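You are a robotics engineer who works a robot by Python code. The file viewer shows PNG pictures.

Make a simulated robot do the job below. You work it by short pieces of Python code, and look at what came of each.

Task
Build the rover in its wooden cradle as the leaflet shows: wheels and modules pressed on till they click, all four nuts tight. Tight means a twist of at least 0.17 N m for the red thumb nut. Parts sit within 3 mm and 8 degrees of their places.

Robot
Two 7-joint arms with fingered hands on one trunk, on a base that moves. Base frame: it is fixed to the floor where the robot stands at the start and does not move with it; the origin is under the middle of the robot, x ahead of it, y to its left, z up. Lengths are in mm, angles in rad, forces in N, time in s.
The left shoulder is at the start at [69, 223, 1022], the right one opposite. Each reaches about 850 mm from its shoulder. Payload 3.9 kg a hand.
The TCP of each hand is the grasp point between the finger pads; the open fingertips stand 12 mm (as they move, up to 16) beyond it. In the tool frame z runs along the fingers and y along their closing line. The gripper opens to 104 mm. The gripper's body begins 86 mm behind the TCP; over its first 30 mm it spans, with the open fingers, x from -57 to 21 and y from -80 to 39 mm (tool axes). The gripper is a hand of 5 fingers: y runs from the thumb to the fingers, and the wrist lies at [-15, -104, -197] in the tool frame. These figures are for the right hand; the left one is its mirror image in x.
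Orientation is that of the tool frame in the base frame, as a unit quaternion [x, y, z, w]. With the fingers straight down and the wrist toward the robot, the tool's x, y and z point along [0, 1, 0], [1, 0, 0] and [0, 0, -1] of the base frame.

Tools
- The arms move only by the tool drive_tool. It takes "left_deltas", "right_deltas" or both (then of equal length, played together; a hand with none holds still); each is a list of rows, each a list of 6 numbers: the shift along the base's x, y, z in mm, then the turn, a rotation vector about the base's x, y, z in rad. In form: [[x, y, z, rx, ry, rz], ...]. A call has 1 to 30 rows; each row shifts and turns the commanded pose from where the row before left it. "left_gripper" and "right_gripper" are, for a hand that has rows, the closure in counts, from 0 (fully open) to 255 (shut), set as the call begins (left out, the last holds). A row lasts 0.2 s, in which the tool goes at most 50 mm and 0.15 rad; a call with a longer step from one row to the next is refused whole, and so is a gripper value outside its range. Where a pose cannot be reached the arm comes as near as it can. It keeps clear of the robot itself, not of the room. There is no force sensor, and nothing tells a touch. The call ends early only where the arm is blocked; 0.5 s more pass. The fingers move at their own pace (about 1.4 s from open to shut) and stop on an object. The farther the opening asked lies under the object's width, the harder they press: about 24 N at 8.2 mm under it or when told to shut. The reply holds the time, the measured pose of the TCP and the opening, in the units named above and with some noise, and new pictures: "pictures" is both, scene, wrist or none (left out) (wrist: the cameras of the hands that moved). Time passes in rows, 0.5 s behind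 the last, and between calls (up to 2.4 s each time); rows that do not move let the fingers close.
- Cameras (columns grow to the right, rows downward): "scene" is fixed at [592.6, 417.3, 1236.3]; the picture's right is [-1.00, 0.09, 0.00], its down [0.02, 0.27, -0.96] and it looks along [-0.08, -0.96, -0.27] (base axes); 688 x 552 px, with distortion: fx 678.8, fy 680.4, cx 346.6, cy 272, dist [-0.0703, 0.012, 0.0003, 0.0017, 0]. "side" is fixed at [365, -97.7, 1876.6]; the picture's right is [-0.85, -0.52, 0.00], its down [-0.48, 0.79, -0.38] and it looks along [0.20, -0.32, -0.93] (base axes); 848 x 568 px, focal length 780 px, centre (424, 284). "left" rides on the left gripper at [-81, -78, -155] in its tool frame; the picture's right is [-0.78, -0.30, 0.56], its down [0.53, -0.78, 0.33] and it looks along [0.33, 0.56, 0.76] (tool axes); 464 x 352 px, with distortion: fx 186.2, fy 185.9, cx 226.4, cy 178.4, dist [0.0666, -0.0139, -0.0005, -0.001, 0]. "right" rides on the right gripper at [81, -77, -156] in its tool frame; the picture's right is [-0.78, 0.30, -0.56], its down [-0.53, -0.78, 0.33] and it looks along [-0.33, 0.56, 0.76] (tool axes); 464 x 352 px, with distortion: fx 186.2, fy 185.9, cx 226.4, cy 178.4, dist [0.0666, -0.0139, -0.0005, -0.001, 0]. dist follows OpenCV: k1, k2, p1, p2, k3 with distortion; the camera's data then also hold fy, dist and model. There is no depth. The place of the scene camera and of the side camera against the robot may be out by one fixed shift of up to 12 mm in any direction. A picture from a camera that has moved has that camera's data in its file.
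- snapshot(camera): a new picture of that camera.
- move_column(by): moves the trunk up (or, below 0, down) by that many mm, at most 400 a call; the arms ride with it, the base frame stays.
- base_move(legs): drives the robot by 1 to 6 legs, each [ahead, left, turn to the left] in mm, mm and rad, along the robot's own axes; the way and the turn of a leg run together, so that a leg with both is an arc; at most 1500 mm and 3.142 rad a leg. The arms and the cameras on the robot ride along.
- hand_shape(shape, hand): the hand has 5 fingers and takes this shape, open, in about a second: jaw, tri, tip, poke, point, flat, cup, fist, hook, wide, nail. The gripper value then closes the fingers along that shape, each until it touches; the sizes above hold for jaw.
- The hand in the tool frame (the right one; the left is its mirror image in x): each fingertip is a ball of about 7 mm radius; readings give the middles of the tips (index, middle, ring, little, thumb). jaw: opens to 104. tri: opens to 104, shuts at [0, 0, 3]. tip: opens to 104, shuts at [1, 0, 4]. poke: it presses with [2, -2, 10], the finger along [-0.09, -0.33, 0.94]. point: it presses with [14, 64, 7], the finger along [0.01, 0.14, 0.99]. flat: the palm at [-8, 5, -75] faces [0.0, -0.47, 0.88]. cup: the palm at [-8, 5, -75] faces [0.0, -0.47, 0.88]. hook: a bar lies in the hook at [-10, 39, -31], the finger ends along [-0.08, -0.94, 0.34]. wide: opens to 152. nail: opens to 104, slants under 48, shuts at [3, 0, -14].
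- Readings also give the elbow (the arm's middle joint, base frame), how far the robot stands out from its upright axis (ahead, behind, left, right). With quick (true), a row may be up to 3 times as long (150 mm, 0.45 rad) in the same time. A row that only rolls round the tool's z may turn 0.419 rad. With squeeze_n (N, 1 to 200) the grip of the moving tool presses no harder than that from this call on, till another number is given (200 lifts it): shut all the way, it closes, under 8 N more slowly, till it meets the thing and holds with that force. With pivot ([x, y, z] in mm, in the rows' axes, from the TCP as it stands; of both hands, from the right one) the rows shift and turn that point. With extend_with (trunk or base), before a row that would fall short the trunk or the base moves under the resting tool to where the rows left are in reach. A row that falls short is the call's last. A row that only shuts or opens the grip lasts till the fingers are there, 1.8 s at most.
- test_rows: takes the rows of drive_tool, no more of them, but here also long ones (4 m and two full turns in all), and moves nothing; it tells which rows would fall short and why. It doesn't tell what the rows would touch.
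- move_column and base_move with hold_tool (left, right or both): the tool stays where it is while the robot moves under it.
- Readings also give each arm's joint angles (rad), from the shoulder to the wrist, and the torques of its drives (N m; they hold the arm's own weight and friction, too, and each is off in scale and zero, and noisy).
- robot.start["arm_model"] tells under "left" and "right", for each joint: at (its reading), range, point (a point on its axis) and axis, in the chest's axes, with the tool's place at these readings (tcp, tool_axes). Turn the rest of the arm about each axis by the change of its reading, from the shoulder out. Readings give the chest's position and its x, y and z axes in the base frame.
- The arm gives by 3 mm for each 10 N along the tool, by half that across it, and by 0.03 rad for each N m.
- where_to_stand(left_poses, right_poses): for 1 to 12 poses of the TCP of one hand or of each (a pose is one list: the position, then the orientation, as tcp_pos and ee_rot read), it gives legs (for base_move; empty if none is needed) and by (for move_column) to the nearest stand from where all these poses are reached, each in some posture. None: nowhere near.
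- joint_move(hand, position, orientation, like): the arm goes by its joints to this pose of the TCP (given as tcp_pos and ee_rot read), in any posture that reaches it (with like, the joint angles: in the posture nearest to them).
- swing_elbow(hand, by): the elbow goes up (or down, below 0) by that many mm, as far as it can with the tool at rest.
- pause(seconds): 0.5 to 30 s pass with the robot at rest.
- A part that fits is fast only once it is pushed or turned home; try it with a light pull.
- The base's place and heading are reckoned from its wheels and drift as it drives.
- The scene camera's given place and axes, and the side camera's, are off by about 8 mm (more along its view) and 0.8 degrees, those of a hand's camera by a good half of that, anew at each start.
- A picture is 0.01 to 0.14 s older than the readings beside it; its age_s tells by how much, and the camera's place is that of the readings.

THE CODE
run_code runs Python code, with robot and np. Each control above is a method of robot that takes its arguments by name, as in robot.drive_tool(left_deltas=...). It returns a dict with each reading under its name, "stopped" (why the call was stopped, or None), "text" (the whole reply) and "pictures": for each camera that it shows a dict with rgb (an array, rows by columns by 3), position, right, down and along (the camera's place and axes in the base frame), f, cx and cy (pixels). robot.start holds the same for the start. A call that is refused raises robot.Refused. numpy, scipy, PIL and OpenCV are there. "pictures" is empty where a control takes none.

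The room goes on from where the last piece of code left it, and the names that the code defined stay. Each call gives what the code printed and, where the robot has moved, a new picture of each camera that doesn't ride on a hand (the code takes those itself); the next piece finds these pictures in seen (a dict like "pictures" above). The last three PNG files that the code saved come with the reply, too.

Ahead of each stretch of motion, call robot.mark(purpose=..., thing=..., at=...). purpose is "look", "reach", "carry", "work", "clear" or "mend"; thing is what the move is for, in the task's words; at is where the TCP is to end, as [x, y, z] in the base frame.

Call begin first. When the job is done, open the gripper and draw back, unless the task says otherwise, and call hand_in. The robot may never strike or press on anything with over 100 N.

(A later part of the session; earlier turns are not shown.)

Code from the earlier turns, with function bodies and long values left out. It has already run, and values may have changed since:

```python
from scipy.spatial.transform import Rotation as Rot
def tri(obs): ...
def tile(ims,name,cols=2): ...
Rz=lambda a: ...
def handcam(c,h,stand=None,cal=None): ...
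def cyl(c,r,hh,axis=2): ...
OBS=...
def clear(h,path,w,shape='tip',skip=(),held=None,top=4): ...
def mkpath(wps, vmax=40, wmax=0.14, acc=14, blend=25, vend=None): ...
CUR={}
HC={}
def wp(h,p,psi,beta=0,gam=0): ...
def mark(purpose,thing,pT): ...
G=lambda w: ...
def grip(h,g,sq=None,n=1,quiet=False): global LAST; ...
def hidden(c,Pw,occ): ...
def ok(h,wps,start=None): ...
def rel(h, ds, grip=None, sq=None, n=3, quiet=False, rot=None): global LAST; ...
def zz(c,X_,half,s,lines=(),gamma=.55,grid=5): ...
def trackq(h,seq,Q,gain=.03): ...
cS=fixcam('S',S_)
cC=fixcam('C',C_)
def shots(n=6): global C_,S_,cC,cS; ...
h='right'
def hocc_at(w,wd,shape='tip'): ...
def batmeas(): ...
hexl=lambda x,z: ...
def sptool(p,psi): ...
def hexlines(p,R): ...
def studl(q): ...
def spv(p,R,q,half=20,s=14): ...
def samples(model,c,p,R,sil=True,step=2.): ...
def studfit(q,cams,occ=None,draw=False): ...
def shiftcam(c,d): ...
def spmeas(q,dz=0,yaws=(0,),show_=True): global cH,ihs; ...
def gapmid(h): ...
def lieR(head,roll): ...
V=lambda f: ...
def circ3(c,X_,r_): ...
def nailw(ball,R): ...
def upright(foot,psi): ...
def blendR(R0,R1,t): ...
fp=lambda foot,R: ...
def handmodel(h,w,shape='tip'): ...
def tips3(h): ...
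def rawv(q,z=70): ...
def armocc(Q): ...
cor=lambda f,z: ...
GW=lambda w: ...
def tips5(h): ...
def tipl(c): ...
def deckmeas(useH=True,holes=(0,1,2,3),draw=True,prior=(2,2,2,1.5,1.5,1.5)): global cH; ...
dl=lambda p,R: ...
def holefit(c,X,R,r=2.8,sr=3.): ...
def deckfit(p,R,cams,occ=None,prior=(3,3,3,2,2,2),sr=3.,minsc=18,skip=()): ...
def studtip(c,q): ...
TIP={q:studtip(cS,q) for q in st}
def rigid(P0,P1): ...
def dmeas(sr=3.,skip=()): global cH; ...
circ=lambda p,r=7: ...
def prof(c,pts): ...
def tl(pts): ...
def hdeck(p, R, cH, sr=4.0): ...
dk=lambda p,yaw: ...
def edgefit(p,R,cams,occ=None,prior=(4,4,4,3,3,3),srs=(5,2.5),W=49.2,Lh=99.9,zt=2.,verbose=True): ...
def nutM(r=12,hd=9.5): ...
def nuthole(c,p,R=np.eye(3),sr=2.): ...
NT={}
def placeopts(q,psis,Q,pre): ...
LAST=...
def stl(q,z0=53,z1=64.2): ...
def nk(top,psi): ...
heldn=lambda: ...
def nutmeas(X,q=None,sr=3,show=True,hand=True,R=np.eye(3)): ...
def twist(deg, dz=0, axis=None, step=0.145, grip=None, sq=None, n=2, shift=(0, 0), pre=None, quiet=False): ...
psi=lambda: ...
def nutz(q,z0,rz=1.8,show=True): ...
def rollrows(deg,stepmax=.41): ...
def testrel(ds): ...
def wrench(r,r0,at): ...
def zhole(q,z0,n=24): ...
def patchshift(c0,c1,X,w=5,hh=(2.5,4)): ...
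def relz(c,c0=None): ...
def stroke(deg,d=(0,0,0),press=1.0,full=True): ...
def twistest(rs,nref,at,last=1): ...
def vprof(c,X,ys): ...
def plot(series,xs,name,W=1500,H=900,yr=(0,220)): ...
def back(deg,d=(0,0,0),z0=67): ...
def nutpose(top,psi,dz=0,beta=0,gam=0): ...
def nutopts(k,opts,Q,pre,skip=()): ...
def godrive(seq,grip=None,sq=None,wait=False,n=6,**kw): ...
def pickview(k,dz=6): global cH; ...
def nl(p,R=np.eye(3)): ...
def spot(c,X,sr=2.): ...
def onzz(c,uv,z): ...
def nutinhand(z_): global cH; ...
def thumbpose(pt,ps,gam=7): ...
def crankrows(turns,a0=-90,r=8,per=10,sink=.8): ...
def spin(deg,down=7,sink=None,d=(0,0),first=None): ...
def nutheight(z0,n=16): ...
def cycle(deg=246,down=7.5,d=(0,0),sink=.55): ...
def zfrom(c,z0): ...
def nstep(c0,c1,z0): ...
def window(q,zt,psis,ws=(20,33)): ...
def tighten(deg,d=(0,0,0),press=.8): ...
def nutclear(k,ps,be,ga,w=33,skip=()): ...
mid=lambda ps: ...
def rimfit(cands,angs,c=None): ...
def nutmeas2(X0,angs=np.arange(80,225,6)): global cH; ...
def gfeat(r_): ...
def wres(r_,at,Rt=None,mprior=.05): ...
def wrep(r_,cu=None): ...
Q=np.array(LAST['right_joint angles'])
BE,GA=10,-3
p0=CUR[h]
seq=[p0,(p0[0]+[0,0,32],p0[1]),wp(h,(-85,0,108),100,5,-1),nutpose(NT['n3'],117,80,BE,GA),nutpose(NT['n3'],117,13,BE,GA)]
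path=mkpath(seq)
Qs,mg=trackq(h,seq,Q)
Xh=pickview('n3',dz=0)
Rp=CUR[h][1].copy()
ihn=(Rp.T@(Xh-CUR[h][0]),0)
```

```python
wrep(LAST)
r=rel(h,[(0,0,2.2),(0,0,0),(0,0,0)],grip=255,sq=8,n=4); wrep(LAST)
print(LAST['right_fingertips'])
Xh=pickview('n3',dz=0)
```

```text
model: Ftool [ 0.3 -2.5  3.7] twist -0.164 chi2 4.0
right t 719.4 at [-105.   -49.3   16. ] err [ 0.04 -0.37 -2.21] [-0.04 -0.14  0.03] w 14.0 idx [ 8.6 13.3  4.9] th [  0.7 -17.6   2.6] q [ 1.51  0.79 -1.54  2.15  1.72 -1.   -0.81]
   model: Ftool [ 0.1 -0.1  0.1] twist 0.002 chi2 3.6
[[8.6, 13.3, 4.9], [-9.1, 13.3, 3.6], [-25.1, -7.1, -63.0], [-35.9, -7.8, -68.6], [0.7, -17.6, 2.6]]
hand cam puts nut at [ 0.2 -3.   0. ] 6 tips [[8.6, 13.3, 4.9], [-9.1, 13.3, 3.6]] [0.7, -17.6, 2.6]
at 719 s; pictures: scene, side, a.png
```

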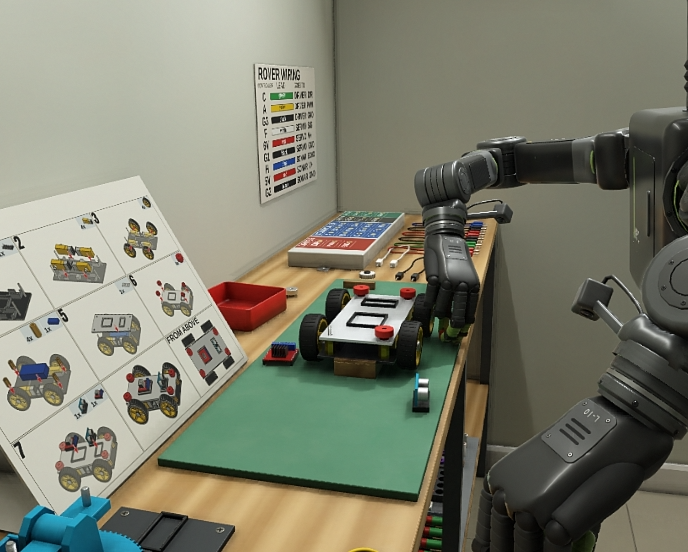

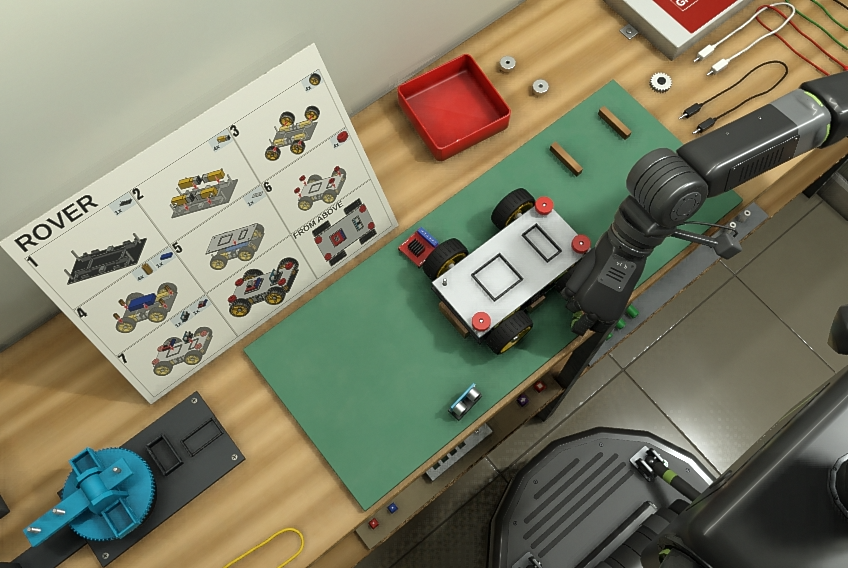

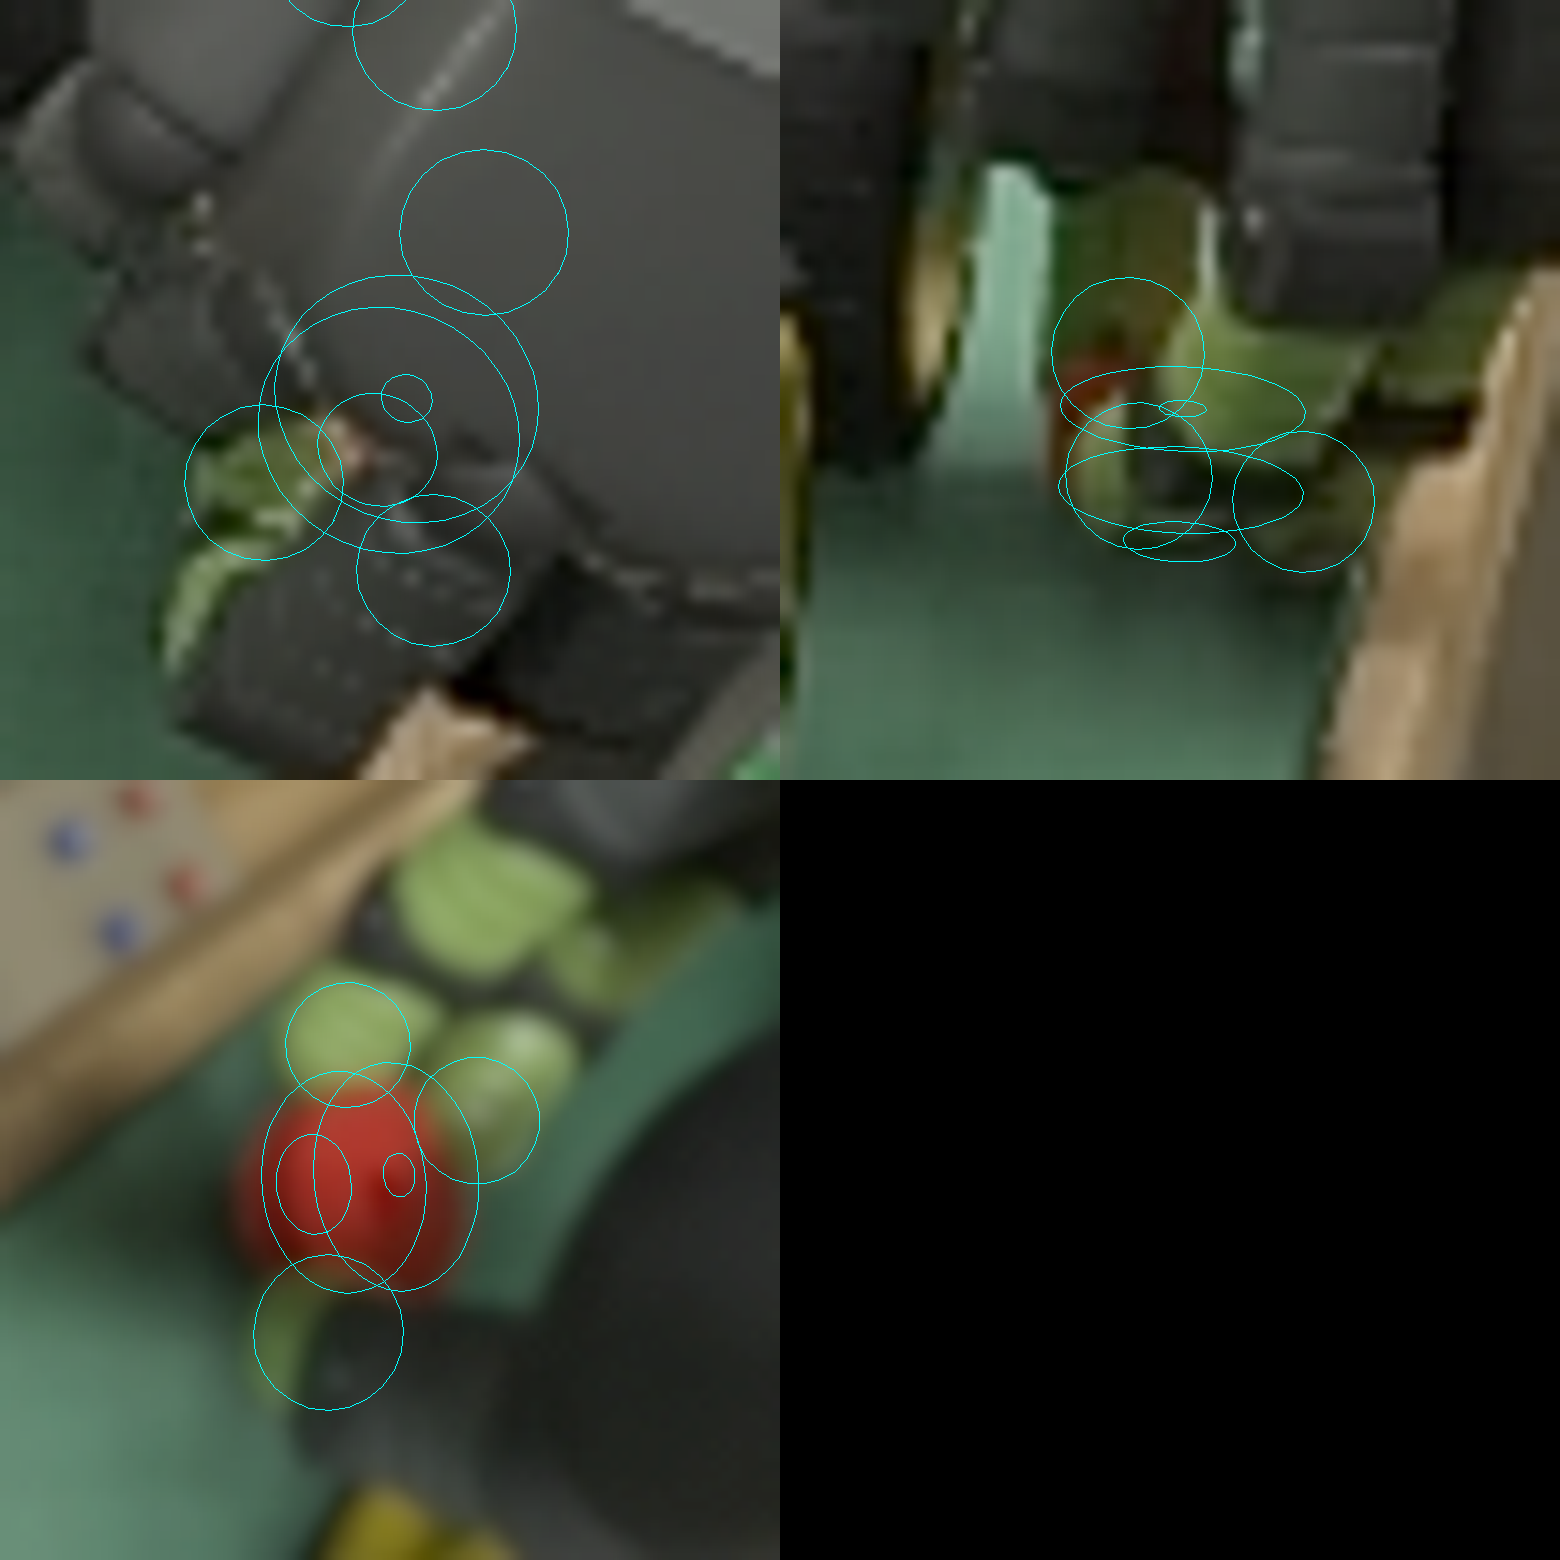

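```python
q='A'; TIP['A']=np.array([36.7,88.6]); TIP['B']=np.array([-36.6,88.0]); TIP['C']=np.array([36.7,-89.5]); TIP['D']=np.array([-37.4,-89.3])
OBS.pop('n3',None)
for qq in 'BCD': OBS['n'+qq]=cyl((*TIP[qq],59.3),12.2,7)
print(OBS['studA'])
X=np.r_[TIP[q],64.2]
tile([zz(cS,X-[0,0,4],14,28,lines=stl(q),gamma=.8,grid=0),zz(cC,X-[0,0,4],14,28,lines=stl(q),gamma=.8,grid=0)],'a.png')
Rp=CUR[h][1].copy(); psp=psi(); ihn=(np.array([0.3,-1.3,0.6]),0)
def nk2(top,ps):
    R=Rz(np.radians(ps-117))@Rp; return np.array(top,float)-R@ihn[0],R
p0=CUR[h]; top=np.r_[TIP[q],83.5]
seq=[p0,(p0[0]+[0,0,70],p0[1]),nk2([-50,10,112],75),nk2(top+[0,0,16],36),nk2(top,33)]
path=mkpath(seq,vmax=36); print(len(path),psp,clear(h,path,20,'tri',skip=('mat','table'),held=heldn(),top=5)); print(ok(h,path))
```

```text
('c', array([35.14, 88.73, 45.  ]), 2.2, 19.2, 2)
15 116.50435999954523 [(2.4, 'studA', 'held', 14), (8.2, 'Wnr', 'fin', 0), (12.3, 'Wfl', 'held', 14), (14.4, 'deck', 'held', 14), (17.4, 'sp2', 'held', 14)]
True
at 719 s; pictures: scene, side, a.png
```

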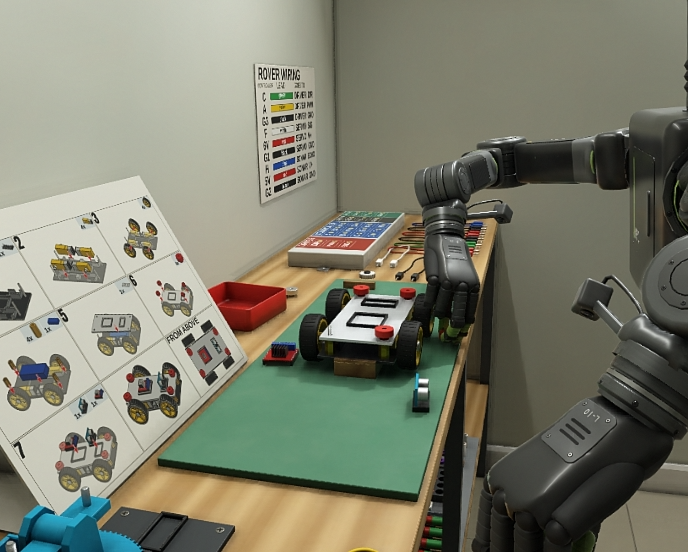

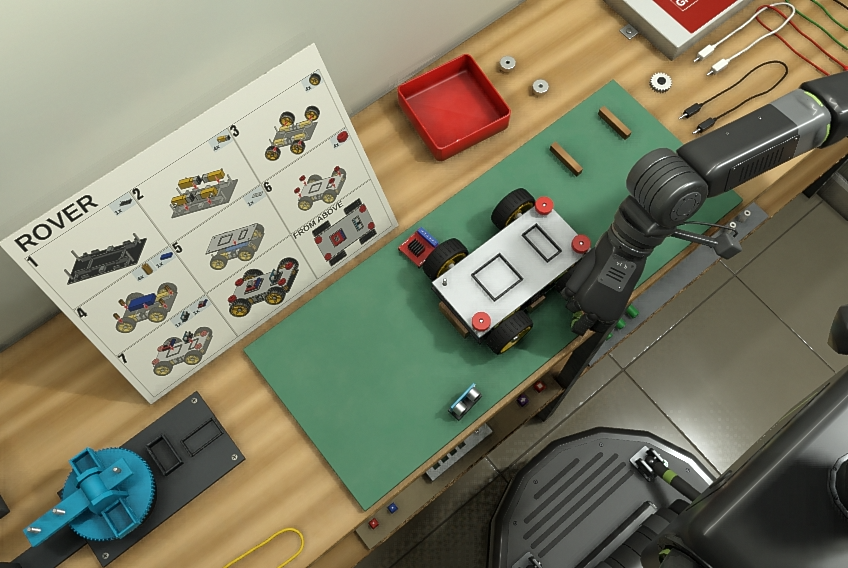

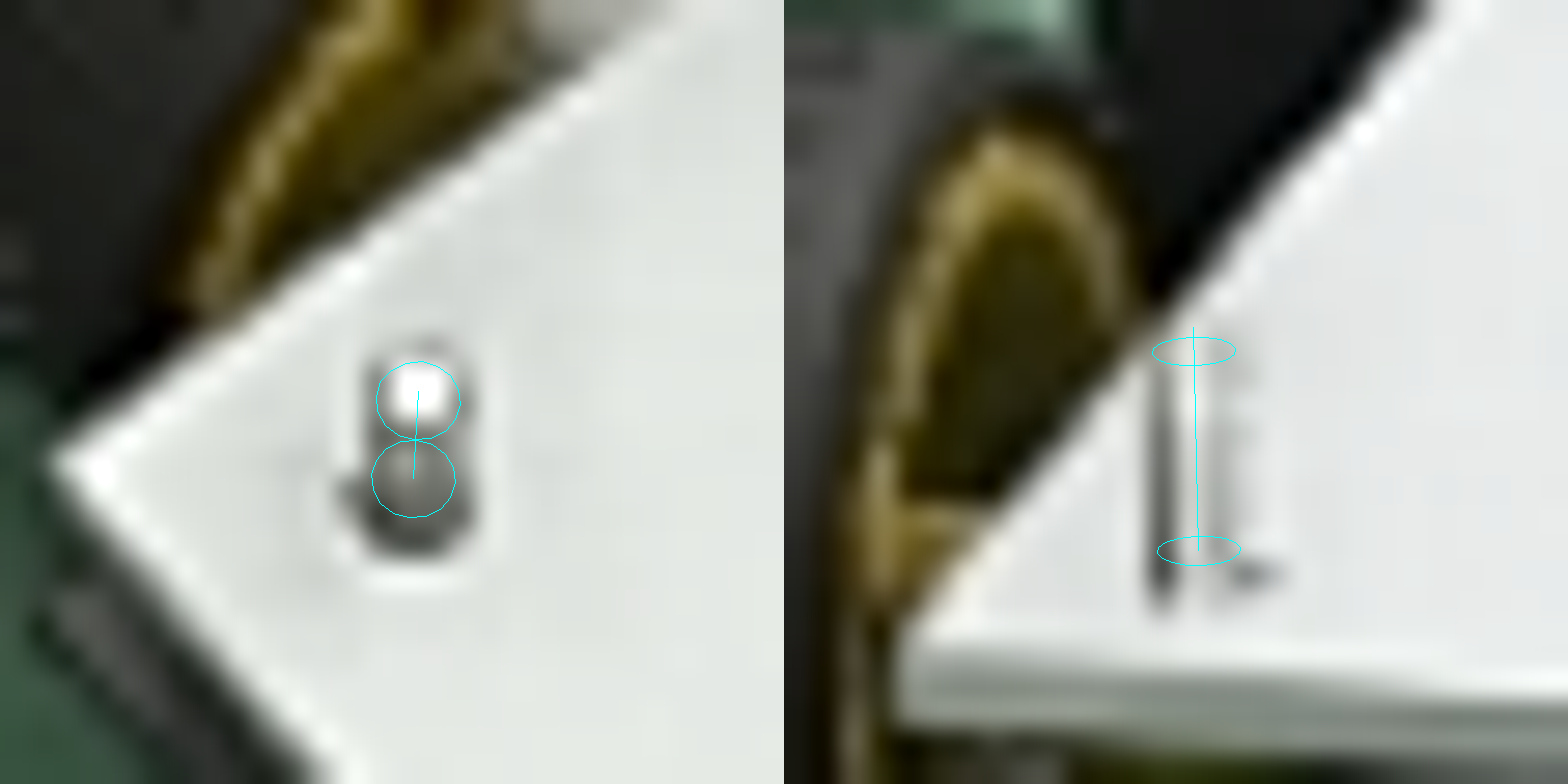

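```python
TIP['A']=np.array([36.85,88.6]); top=np.r_[TIP[q],84.5]
seq=[p0,(p0[0]+[0,0,70],p0[1]),nk2([-50,10,112],75),nk2(top+[0,0,16],36),nk2(top,33)]
mark('carry','red thumb nut',nk2(np.r_[TIP[q],71],33)[0])
r=godrive(seq,vmax=36)
shots(8); cH=handcam(HC[h],h); print(LAST['right_fingertips'])
Xn=nutmeas(CUR[h][0]+CUR[h][1]@ihn[0],q)
```

```text
right t 722.8 at [40.7 90.1 86.1] err [2.58 0.98 1.05] [ 0.05 -0.13 -0.09] w 13.9 idx [10.  12.4  3.8] th [  0.7 -17.6   2.6] q [ 1.78  0.16 -1.63  1.69  1.1  -1.32  1.  ]
[[10.0, 12.4, 3.8], [-9.1, 13.3, 3.6], [-25.1, -4.2, -66.0], [-36.2, -5.0, -71.0], [0.7, -17.6, 2.6]]
nut [38.42 86.4  84.29] [[-0.6, -0.5], [0.8, 0.2]] [23, 50] ('off', array([ 1.57, -2.2 ]))
at 723 s; pictures: scene, side, a.png
```

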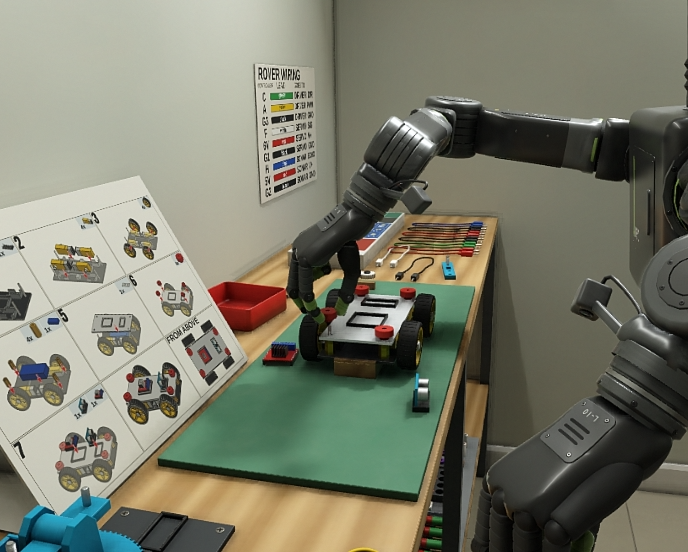

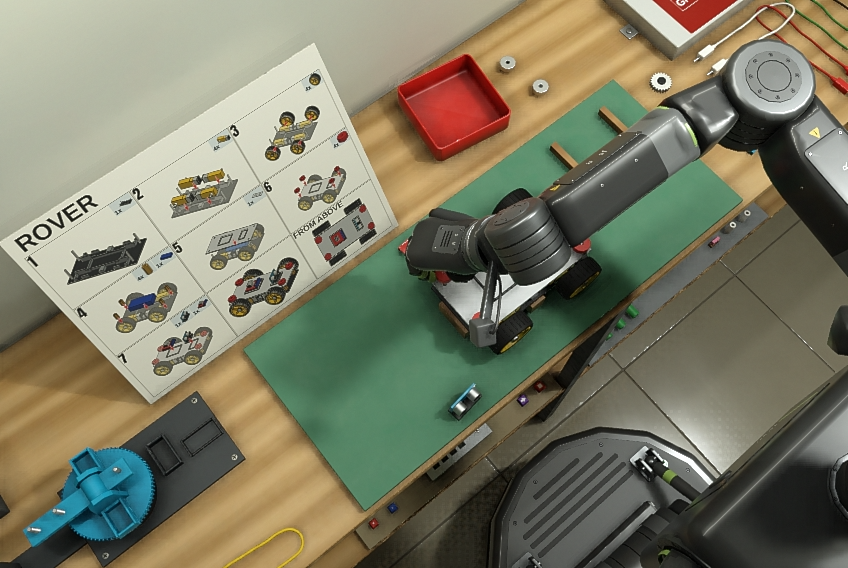

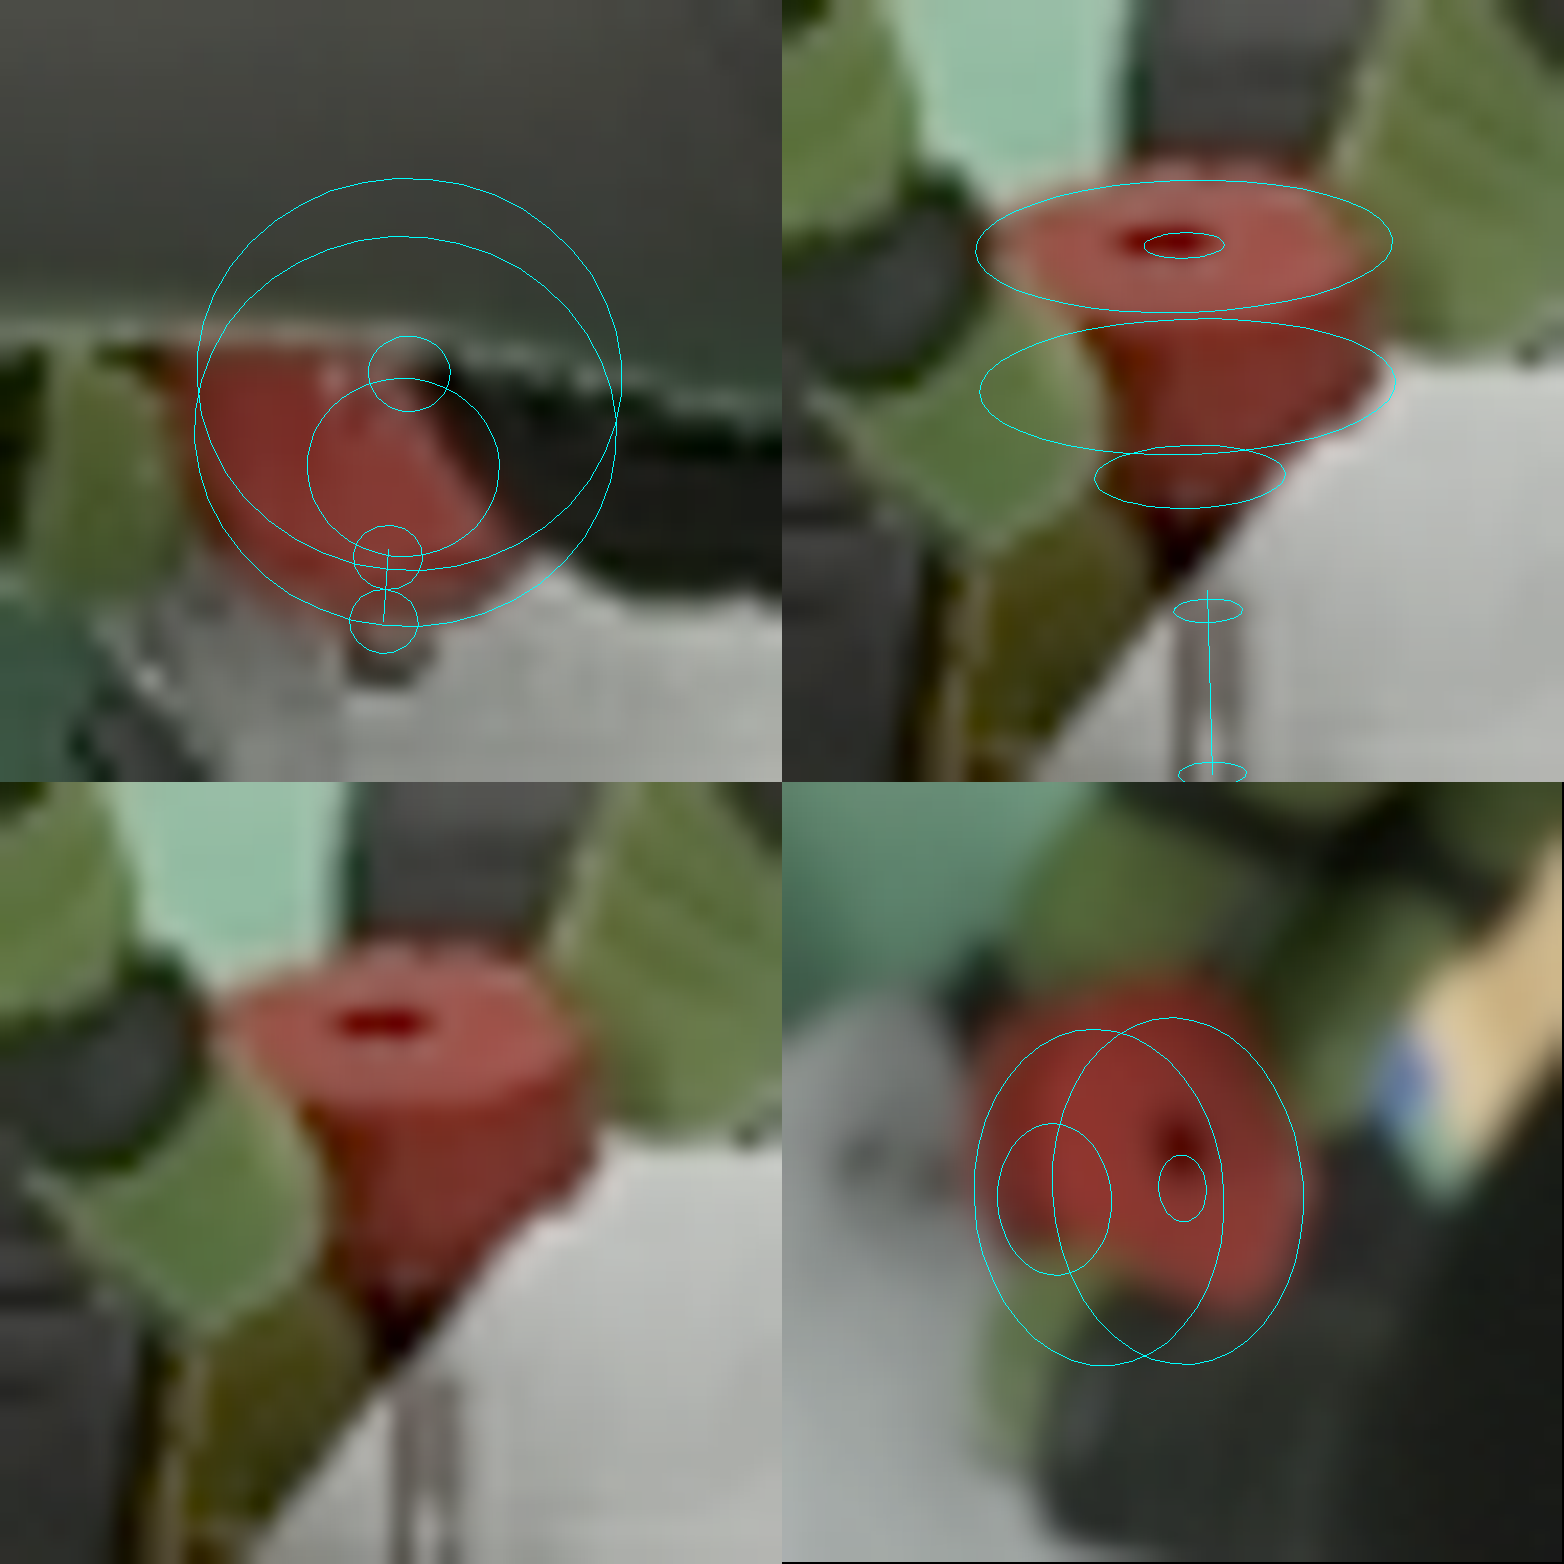

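```python
Xn=nutmeas2(np.array([39.5,87.5,84.7]),angs=np.arange(62,186,5))
Rt=Rot.from_euler('x',-5,degrees=True).as_matrix()
tile([zz(cS,Xn-[0,0,6],17,23,lines=nl(Xn,Rt),gamma=.7,grid=0),zz(cC,Xn-[0,0,10],17,23,lines=nl(Xn,Rt),gamma=.6,grid=0),zz(cH,Xn,26,15,lines=nl(Xn,Rt)+stl(q),gamma=.7,grid=0),zz(cH,Xn,26,15,gamma=.5,grid=0)],'b.png')
```

```text
C+H (array([38.64, 89.42, 85.57]), [[-0.0, -0.0], [-0.0, 0.0]])
[39.45 86.66 84.59] off [ 2.6  -1.94]
at 723 s; pictures: a.png, b.png
```

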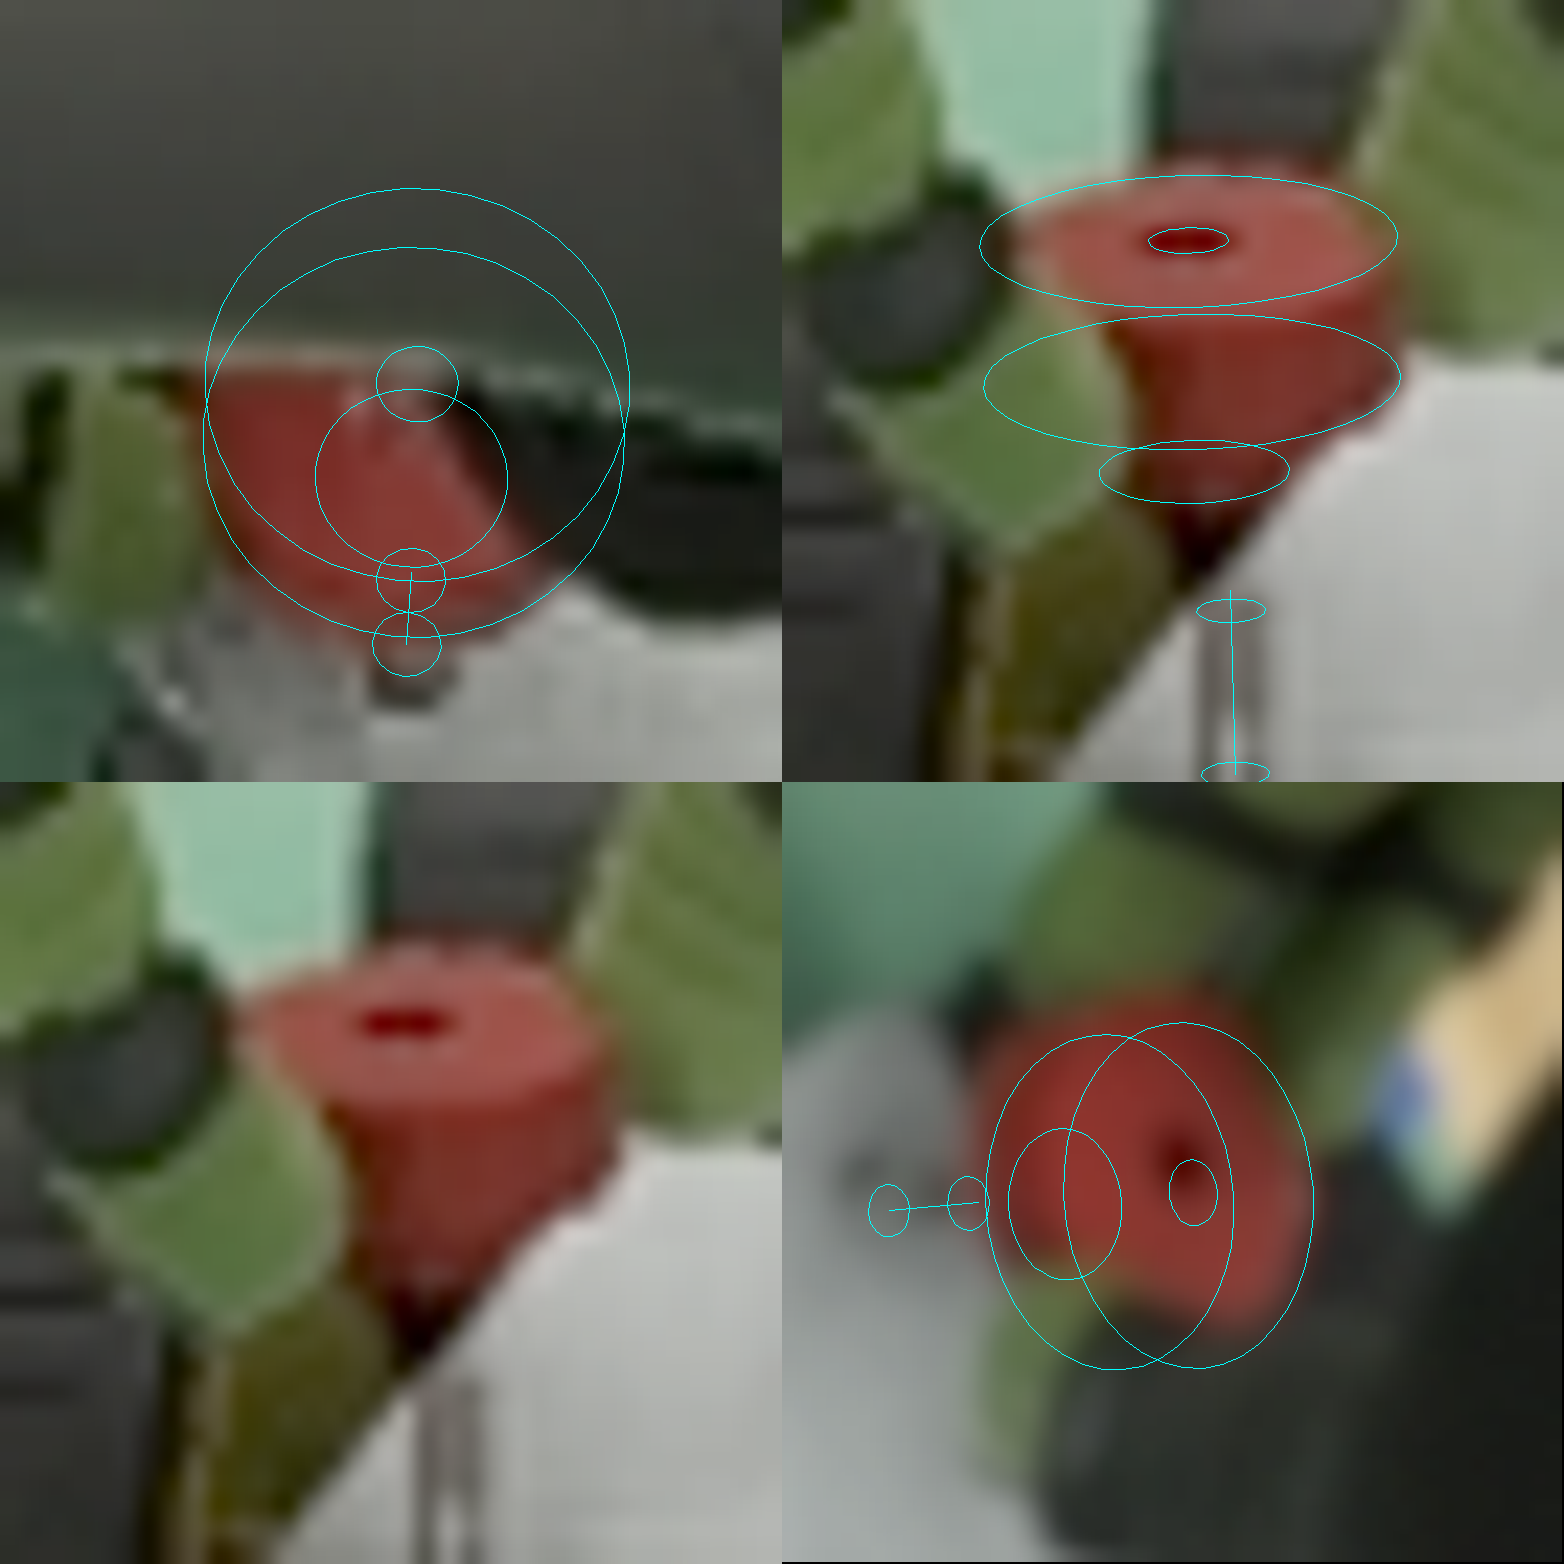

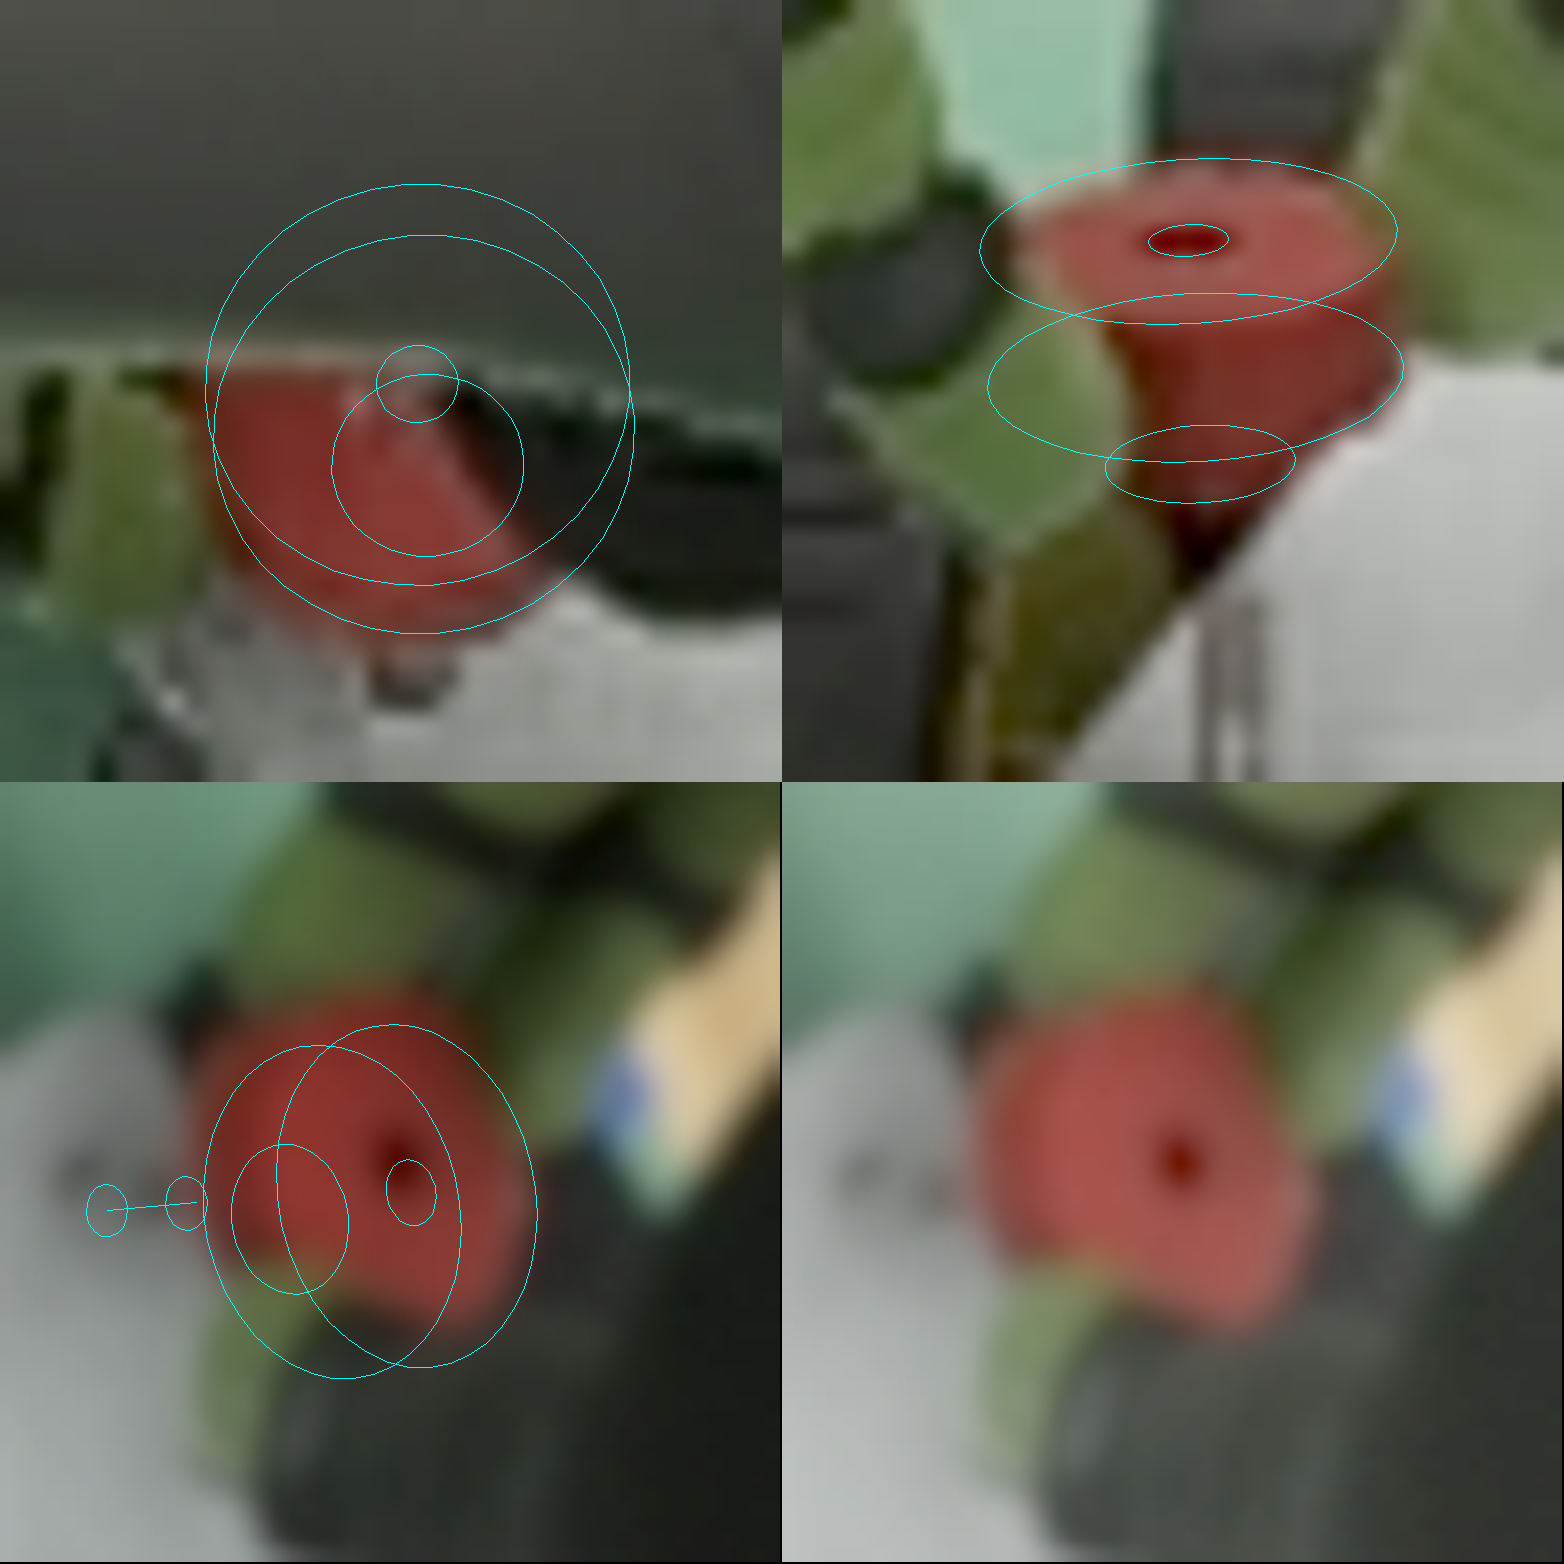

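```python
r=rel(h,[(-2.1,.3,-4.3,3,0,0)],n=6)
Xn=nutmeas2(np.array([37,88,80.7]),angs=np.arange(62,186,5))
```

```text
right t 723.7 at [35.4 91.4 83.3] err [-0.6   1.99  2.49] [-0.28  0.08 -0.09] w 13.9 idx [10.  12.4  3.8] th [  0.7 -17.6   2.6] q [ 1.78  0.18 -1.64  1.73  1.09 -1.28  1.04]
C+H (array([35.3 , 90.15, 81.05]), [[0.2, 0.2], [0.3, -0.2]])
[36.51 87.17 80.26] off [-0.34 -1.43]
at 724 s; pictures: scene, side, a.png
```

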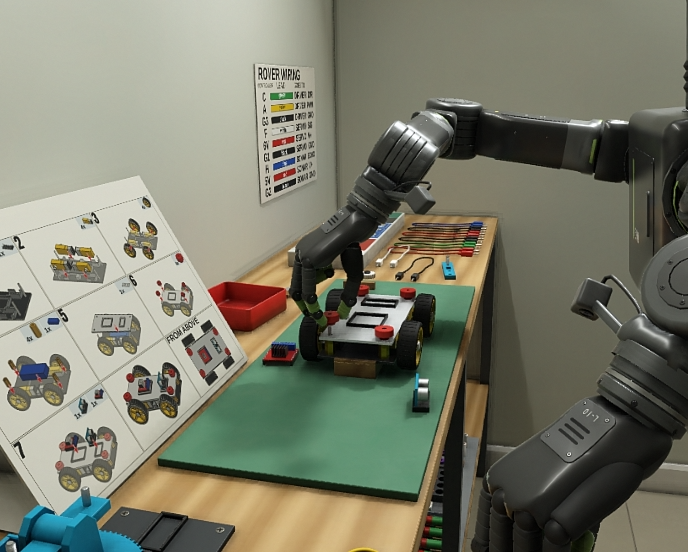

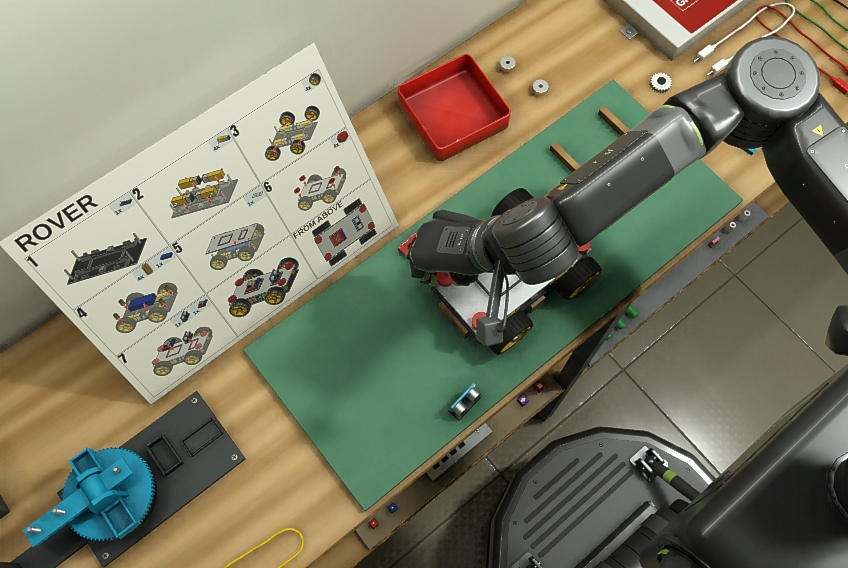

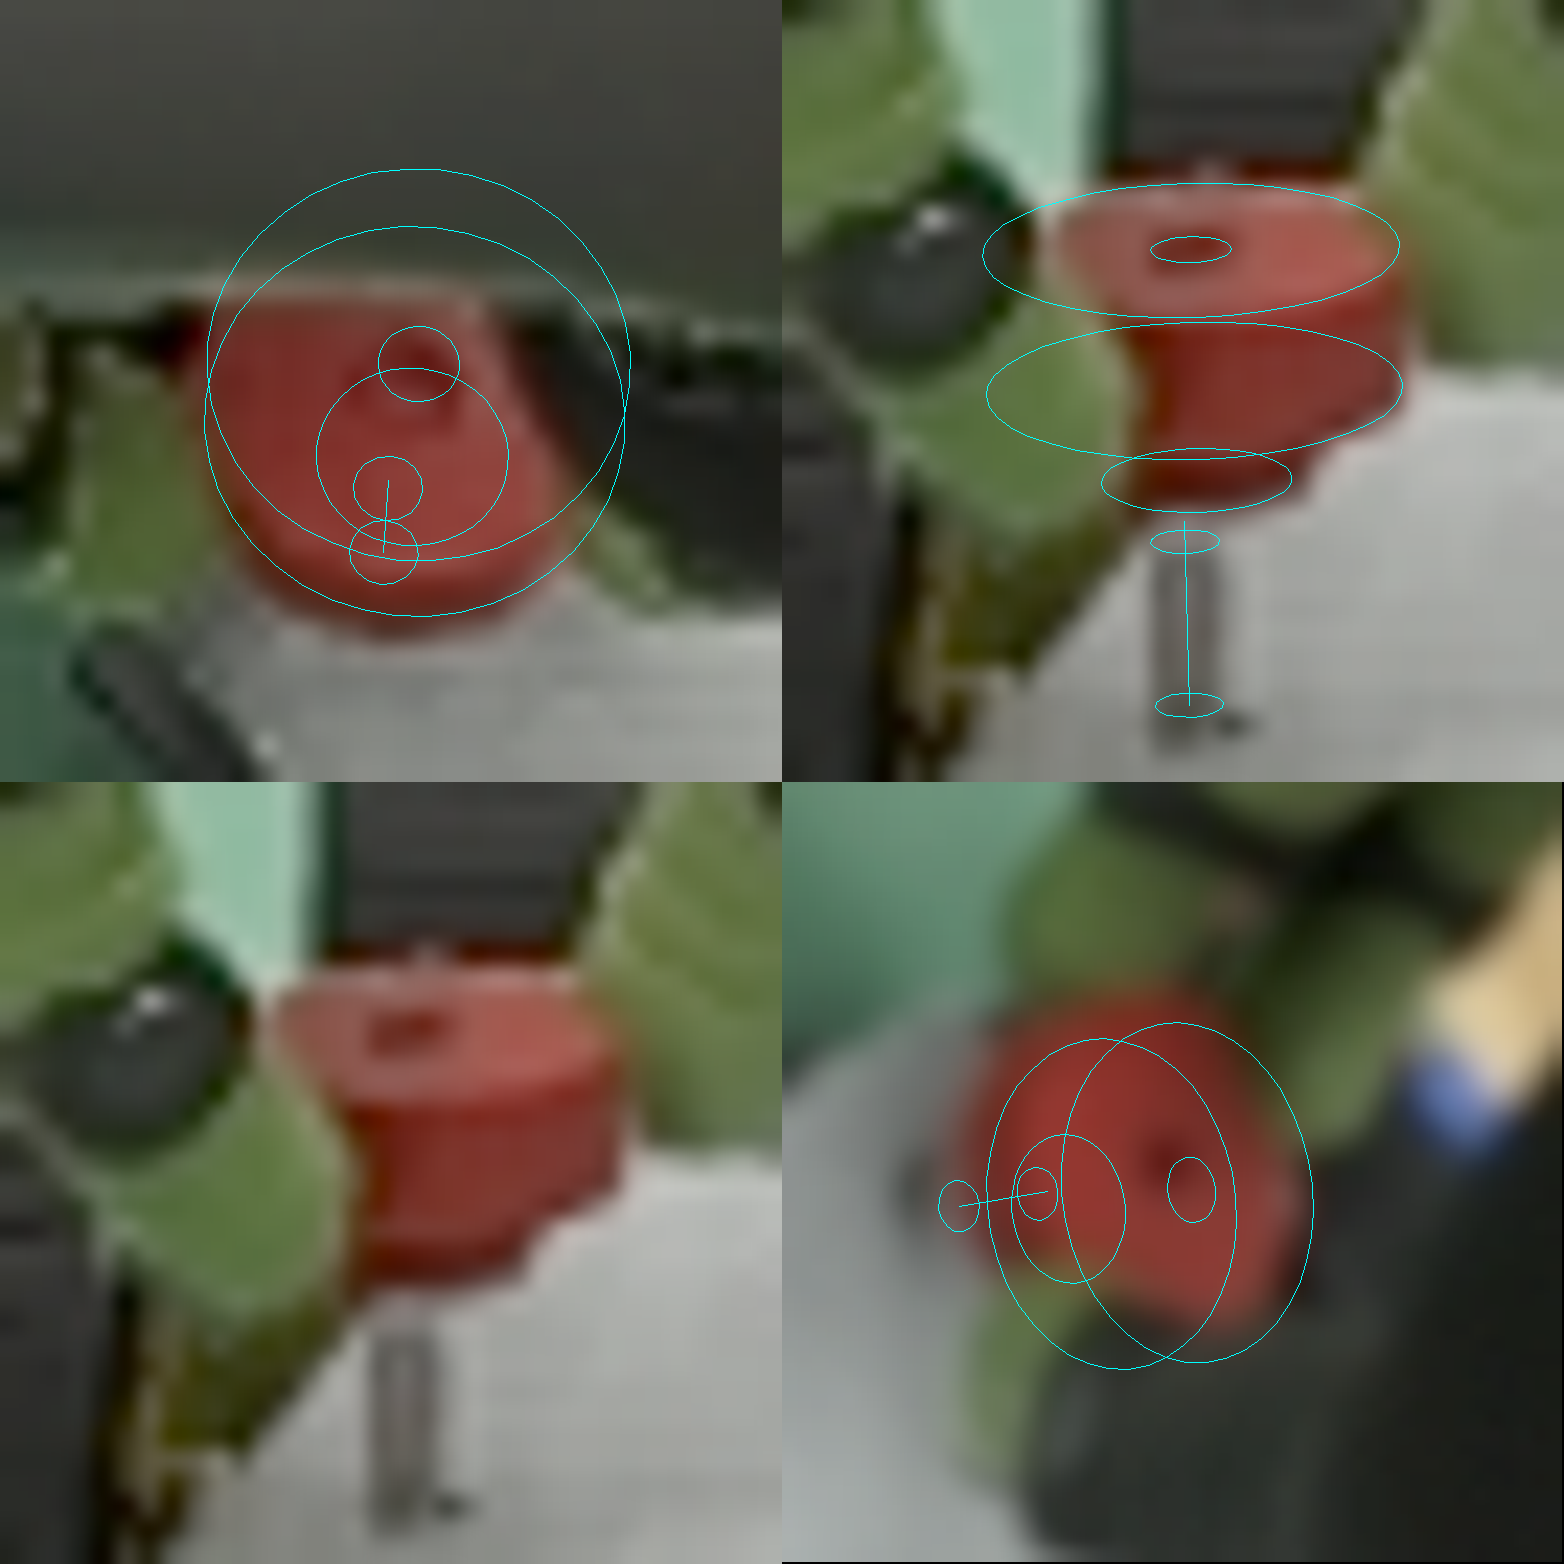

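```python
r=rel(h,[(1.2,.2,-1),(0,0,-2.2),(0,0,-2.2)],n=6); wrep(LAST)
shots(8); cH=handcam(HC[h],h); zC=nutz(q,75.3)
```

```text
right t 724.6 at [39.  89.9 76.9] err [1.81 0.27 1.48] [-0.22  0.01 -0.16] w 13.4 idx [ 9.2 12.6  5.2] th [  0.7 -17.6   2.6] q [ 1.77  0.18 -1.65  1.72  1.07 -1.27  1.04]
   model: Ftool [ 0.2  0.3 -0.2] twist 0.025 chi2 0.3
nut [38.25 86.78 74.26] [[0.0, 0.0], [-0.0, -0.0]] [27, 61] off [ 1.4  -1.82] zC 74.96
at 725 s; pictures: scene, side, a.png
```

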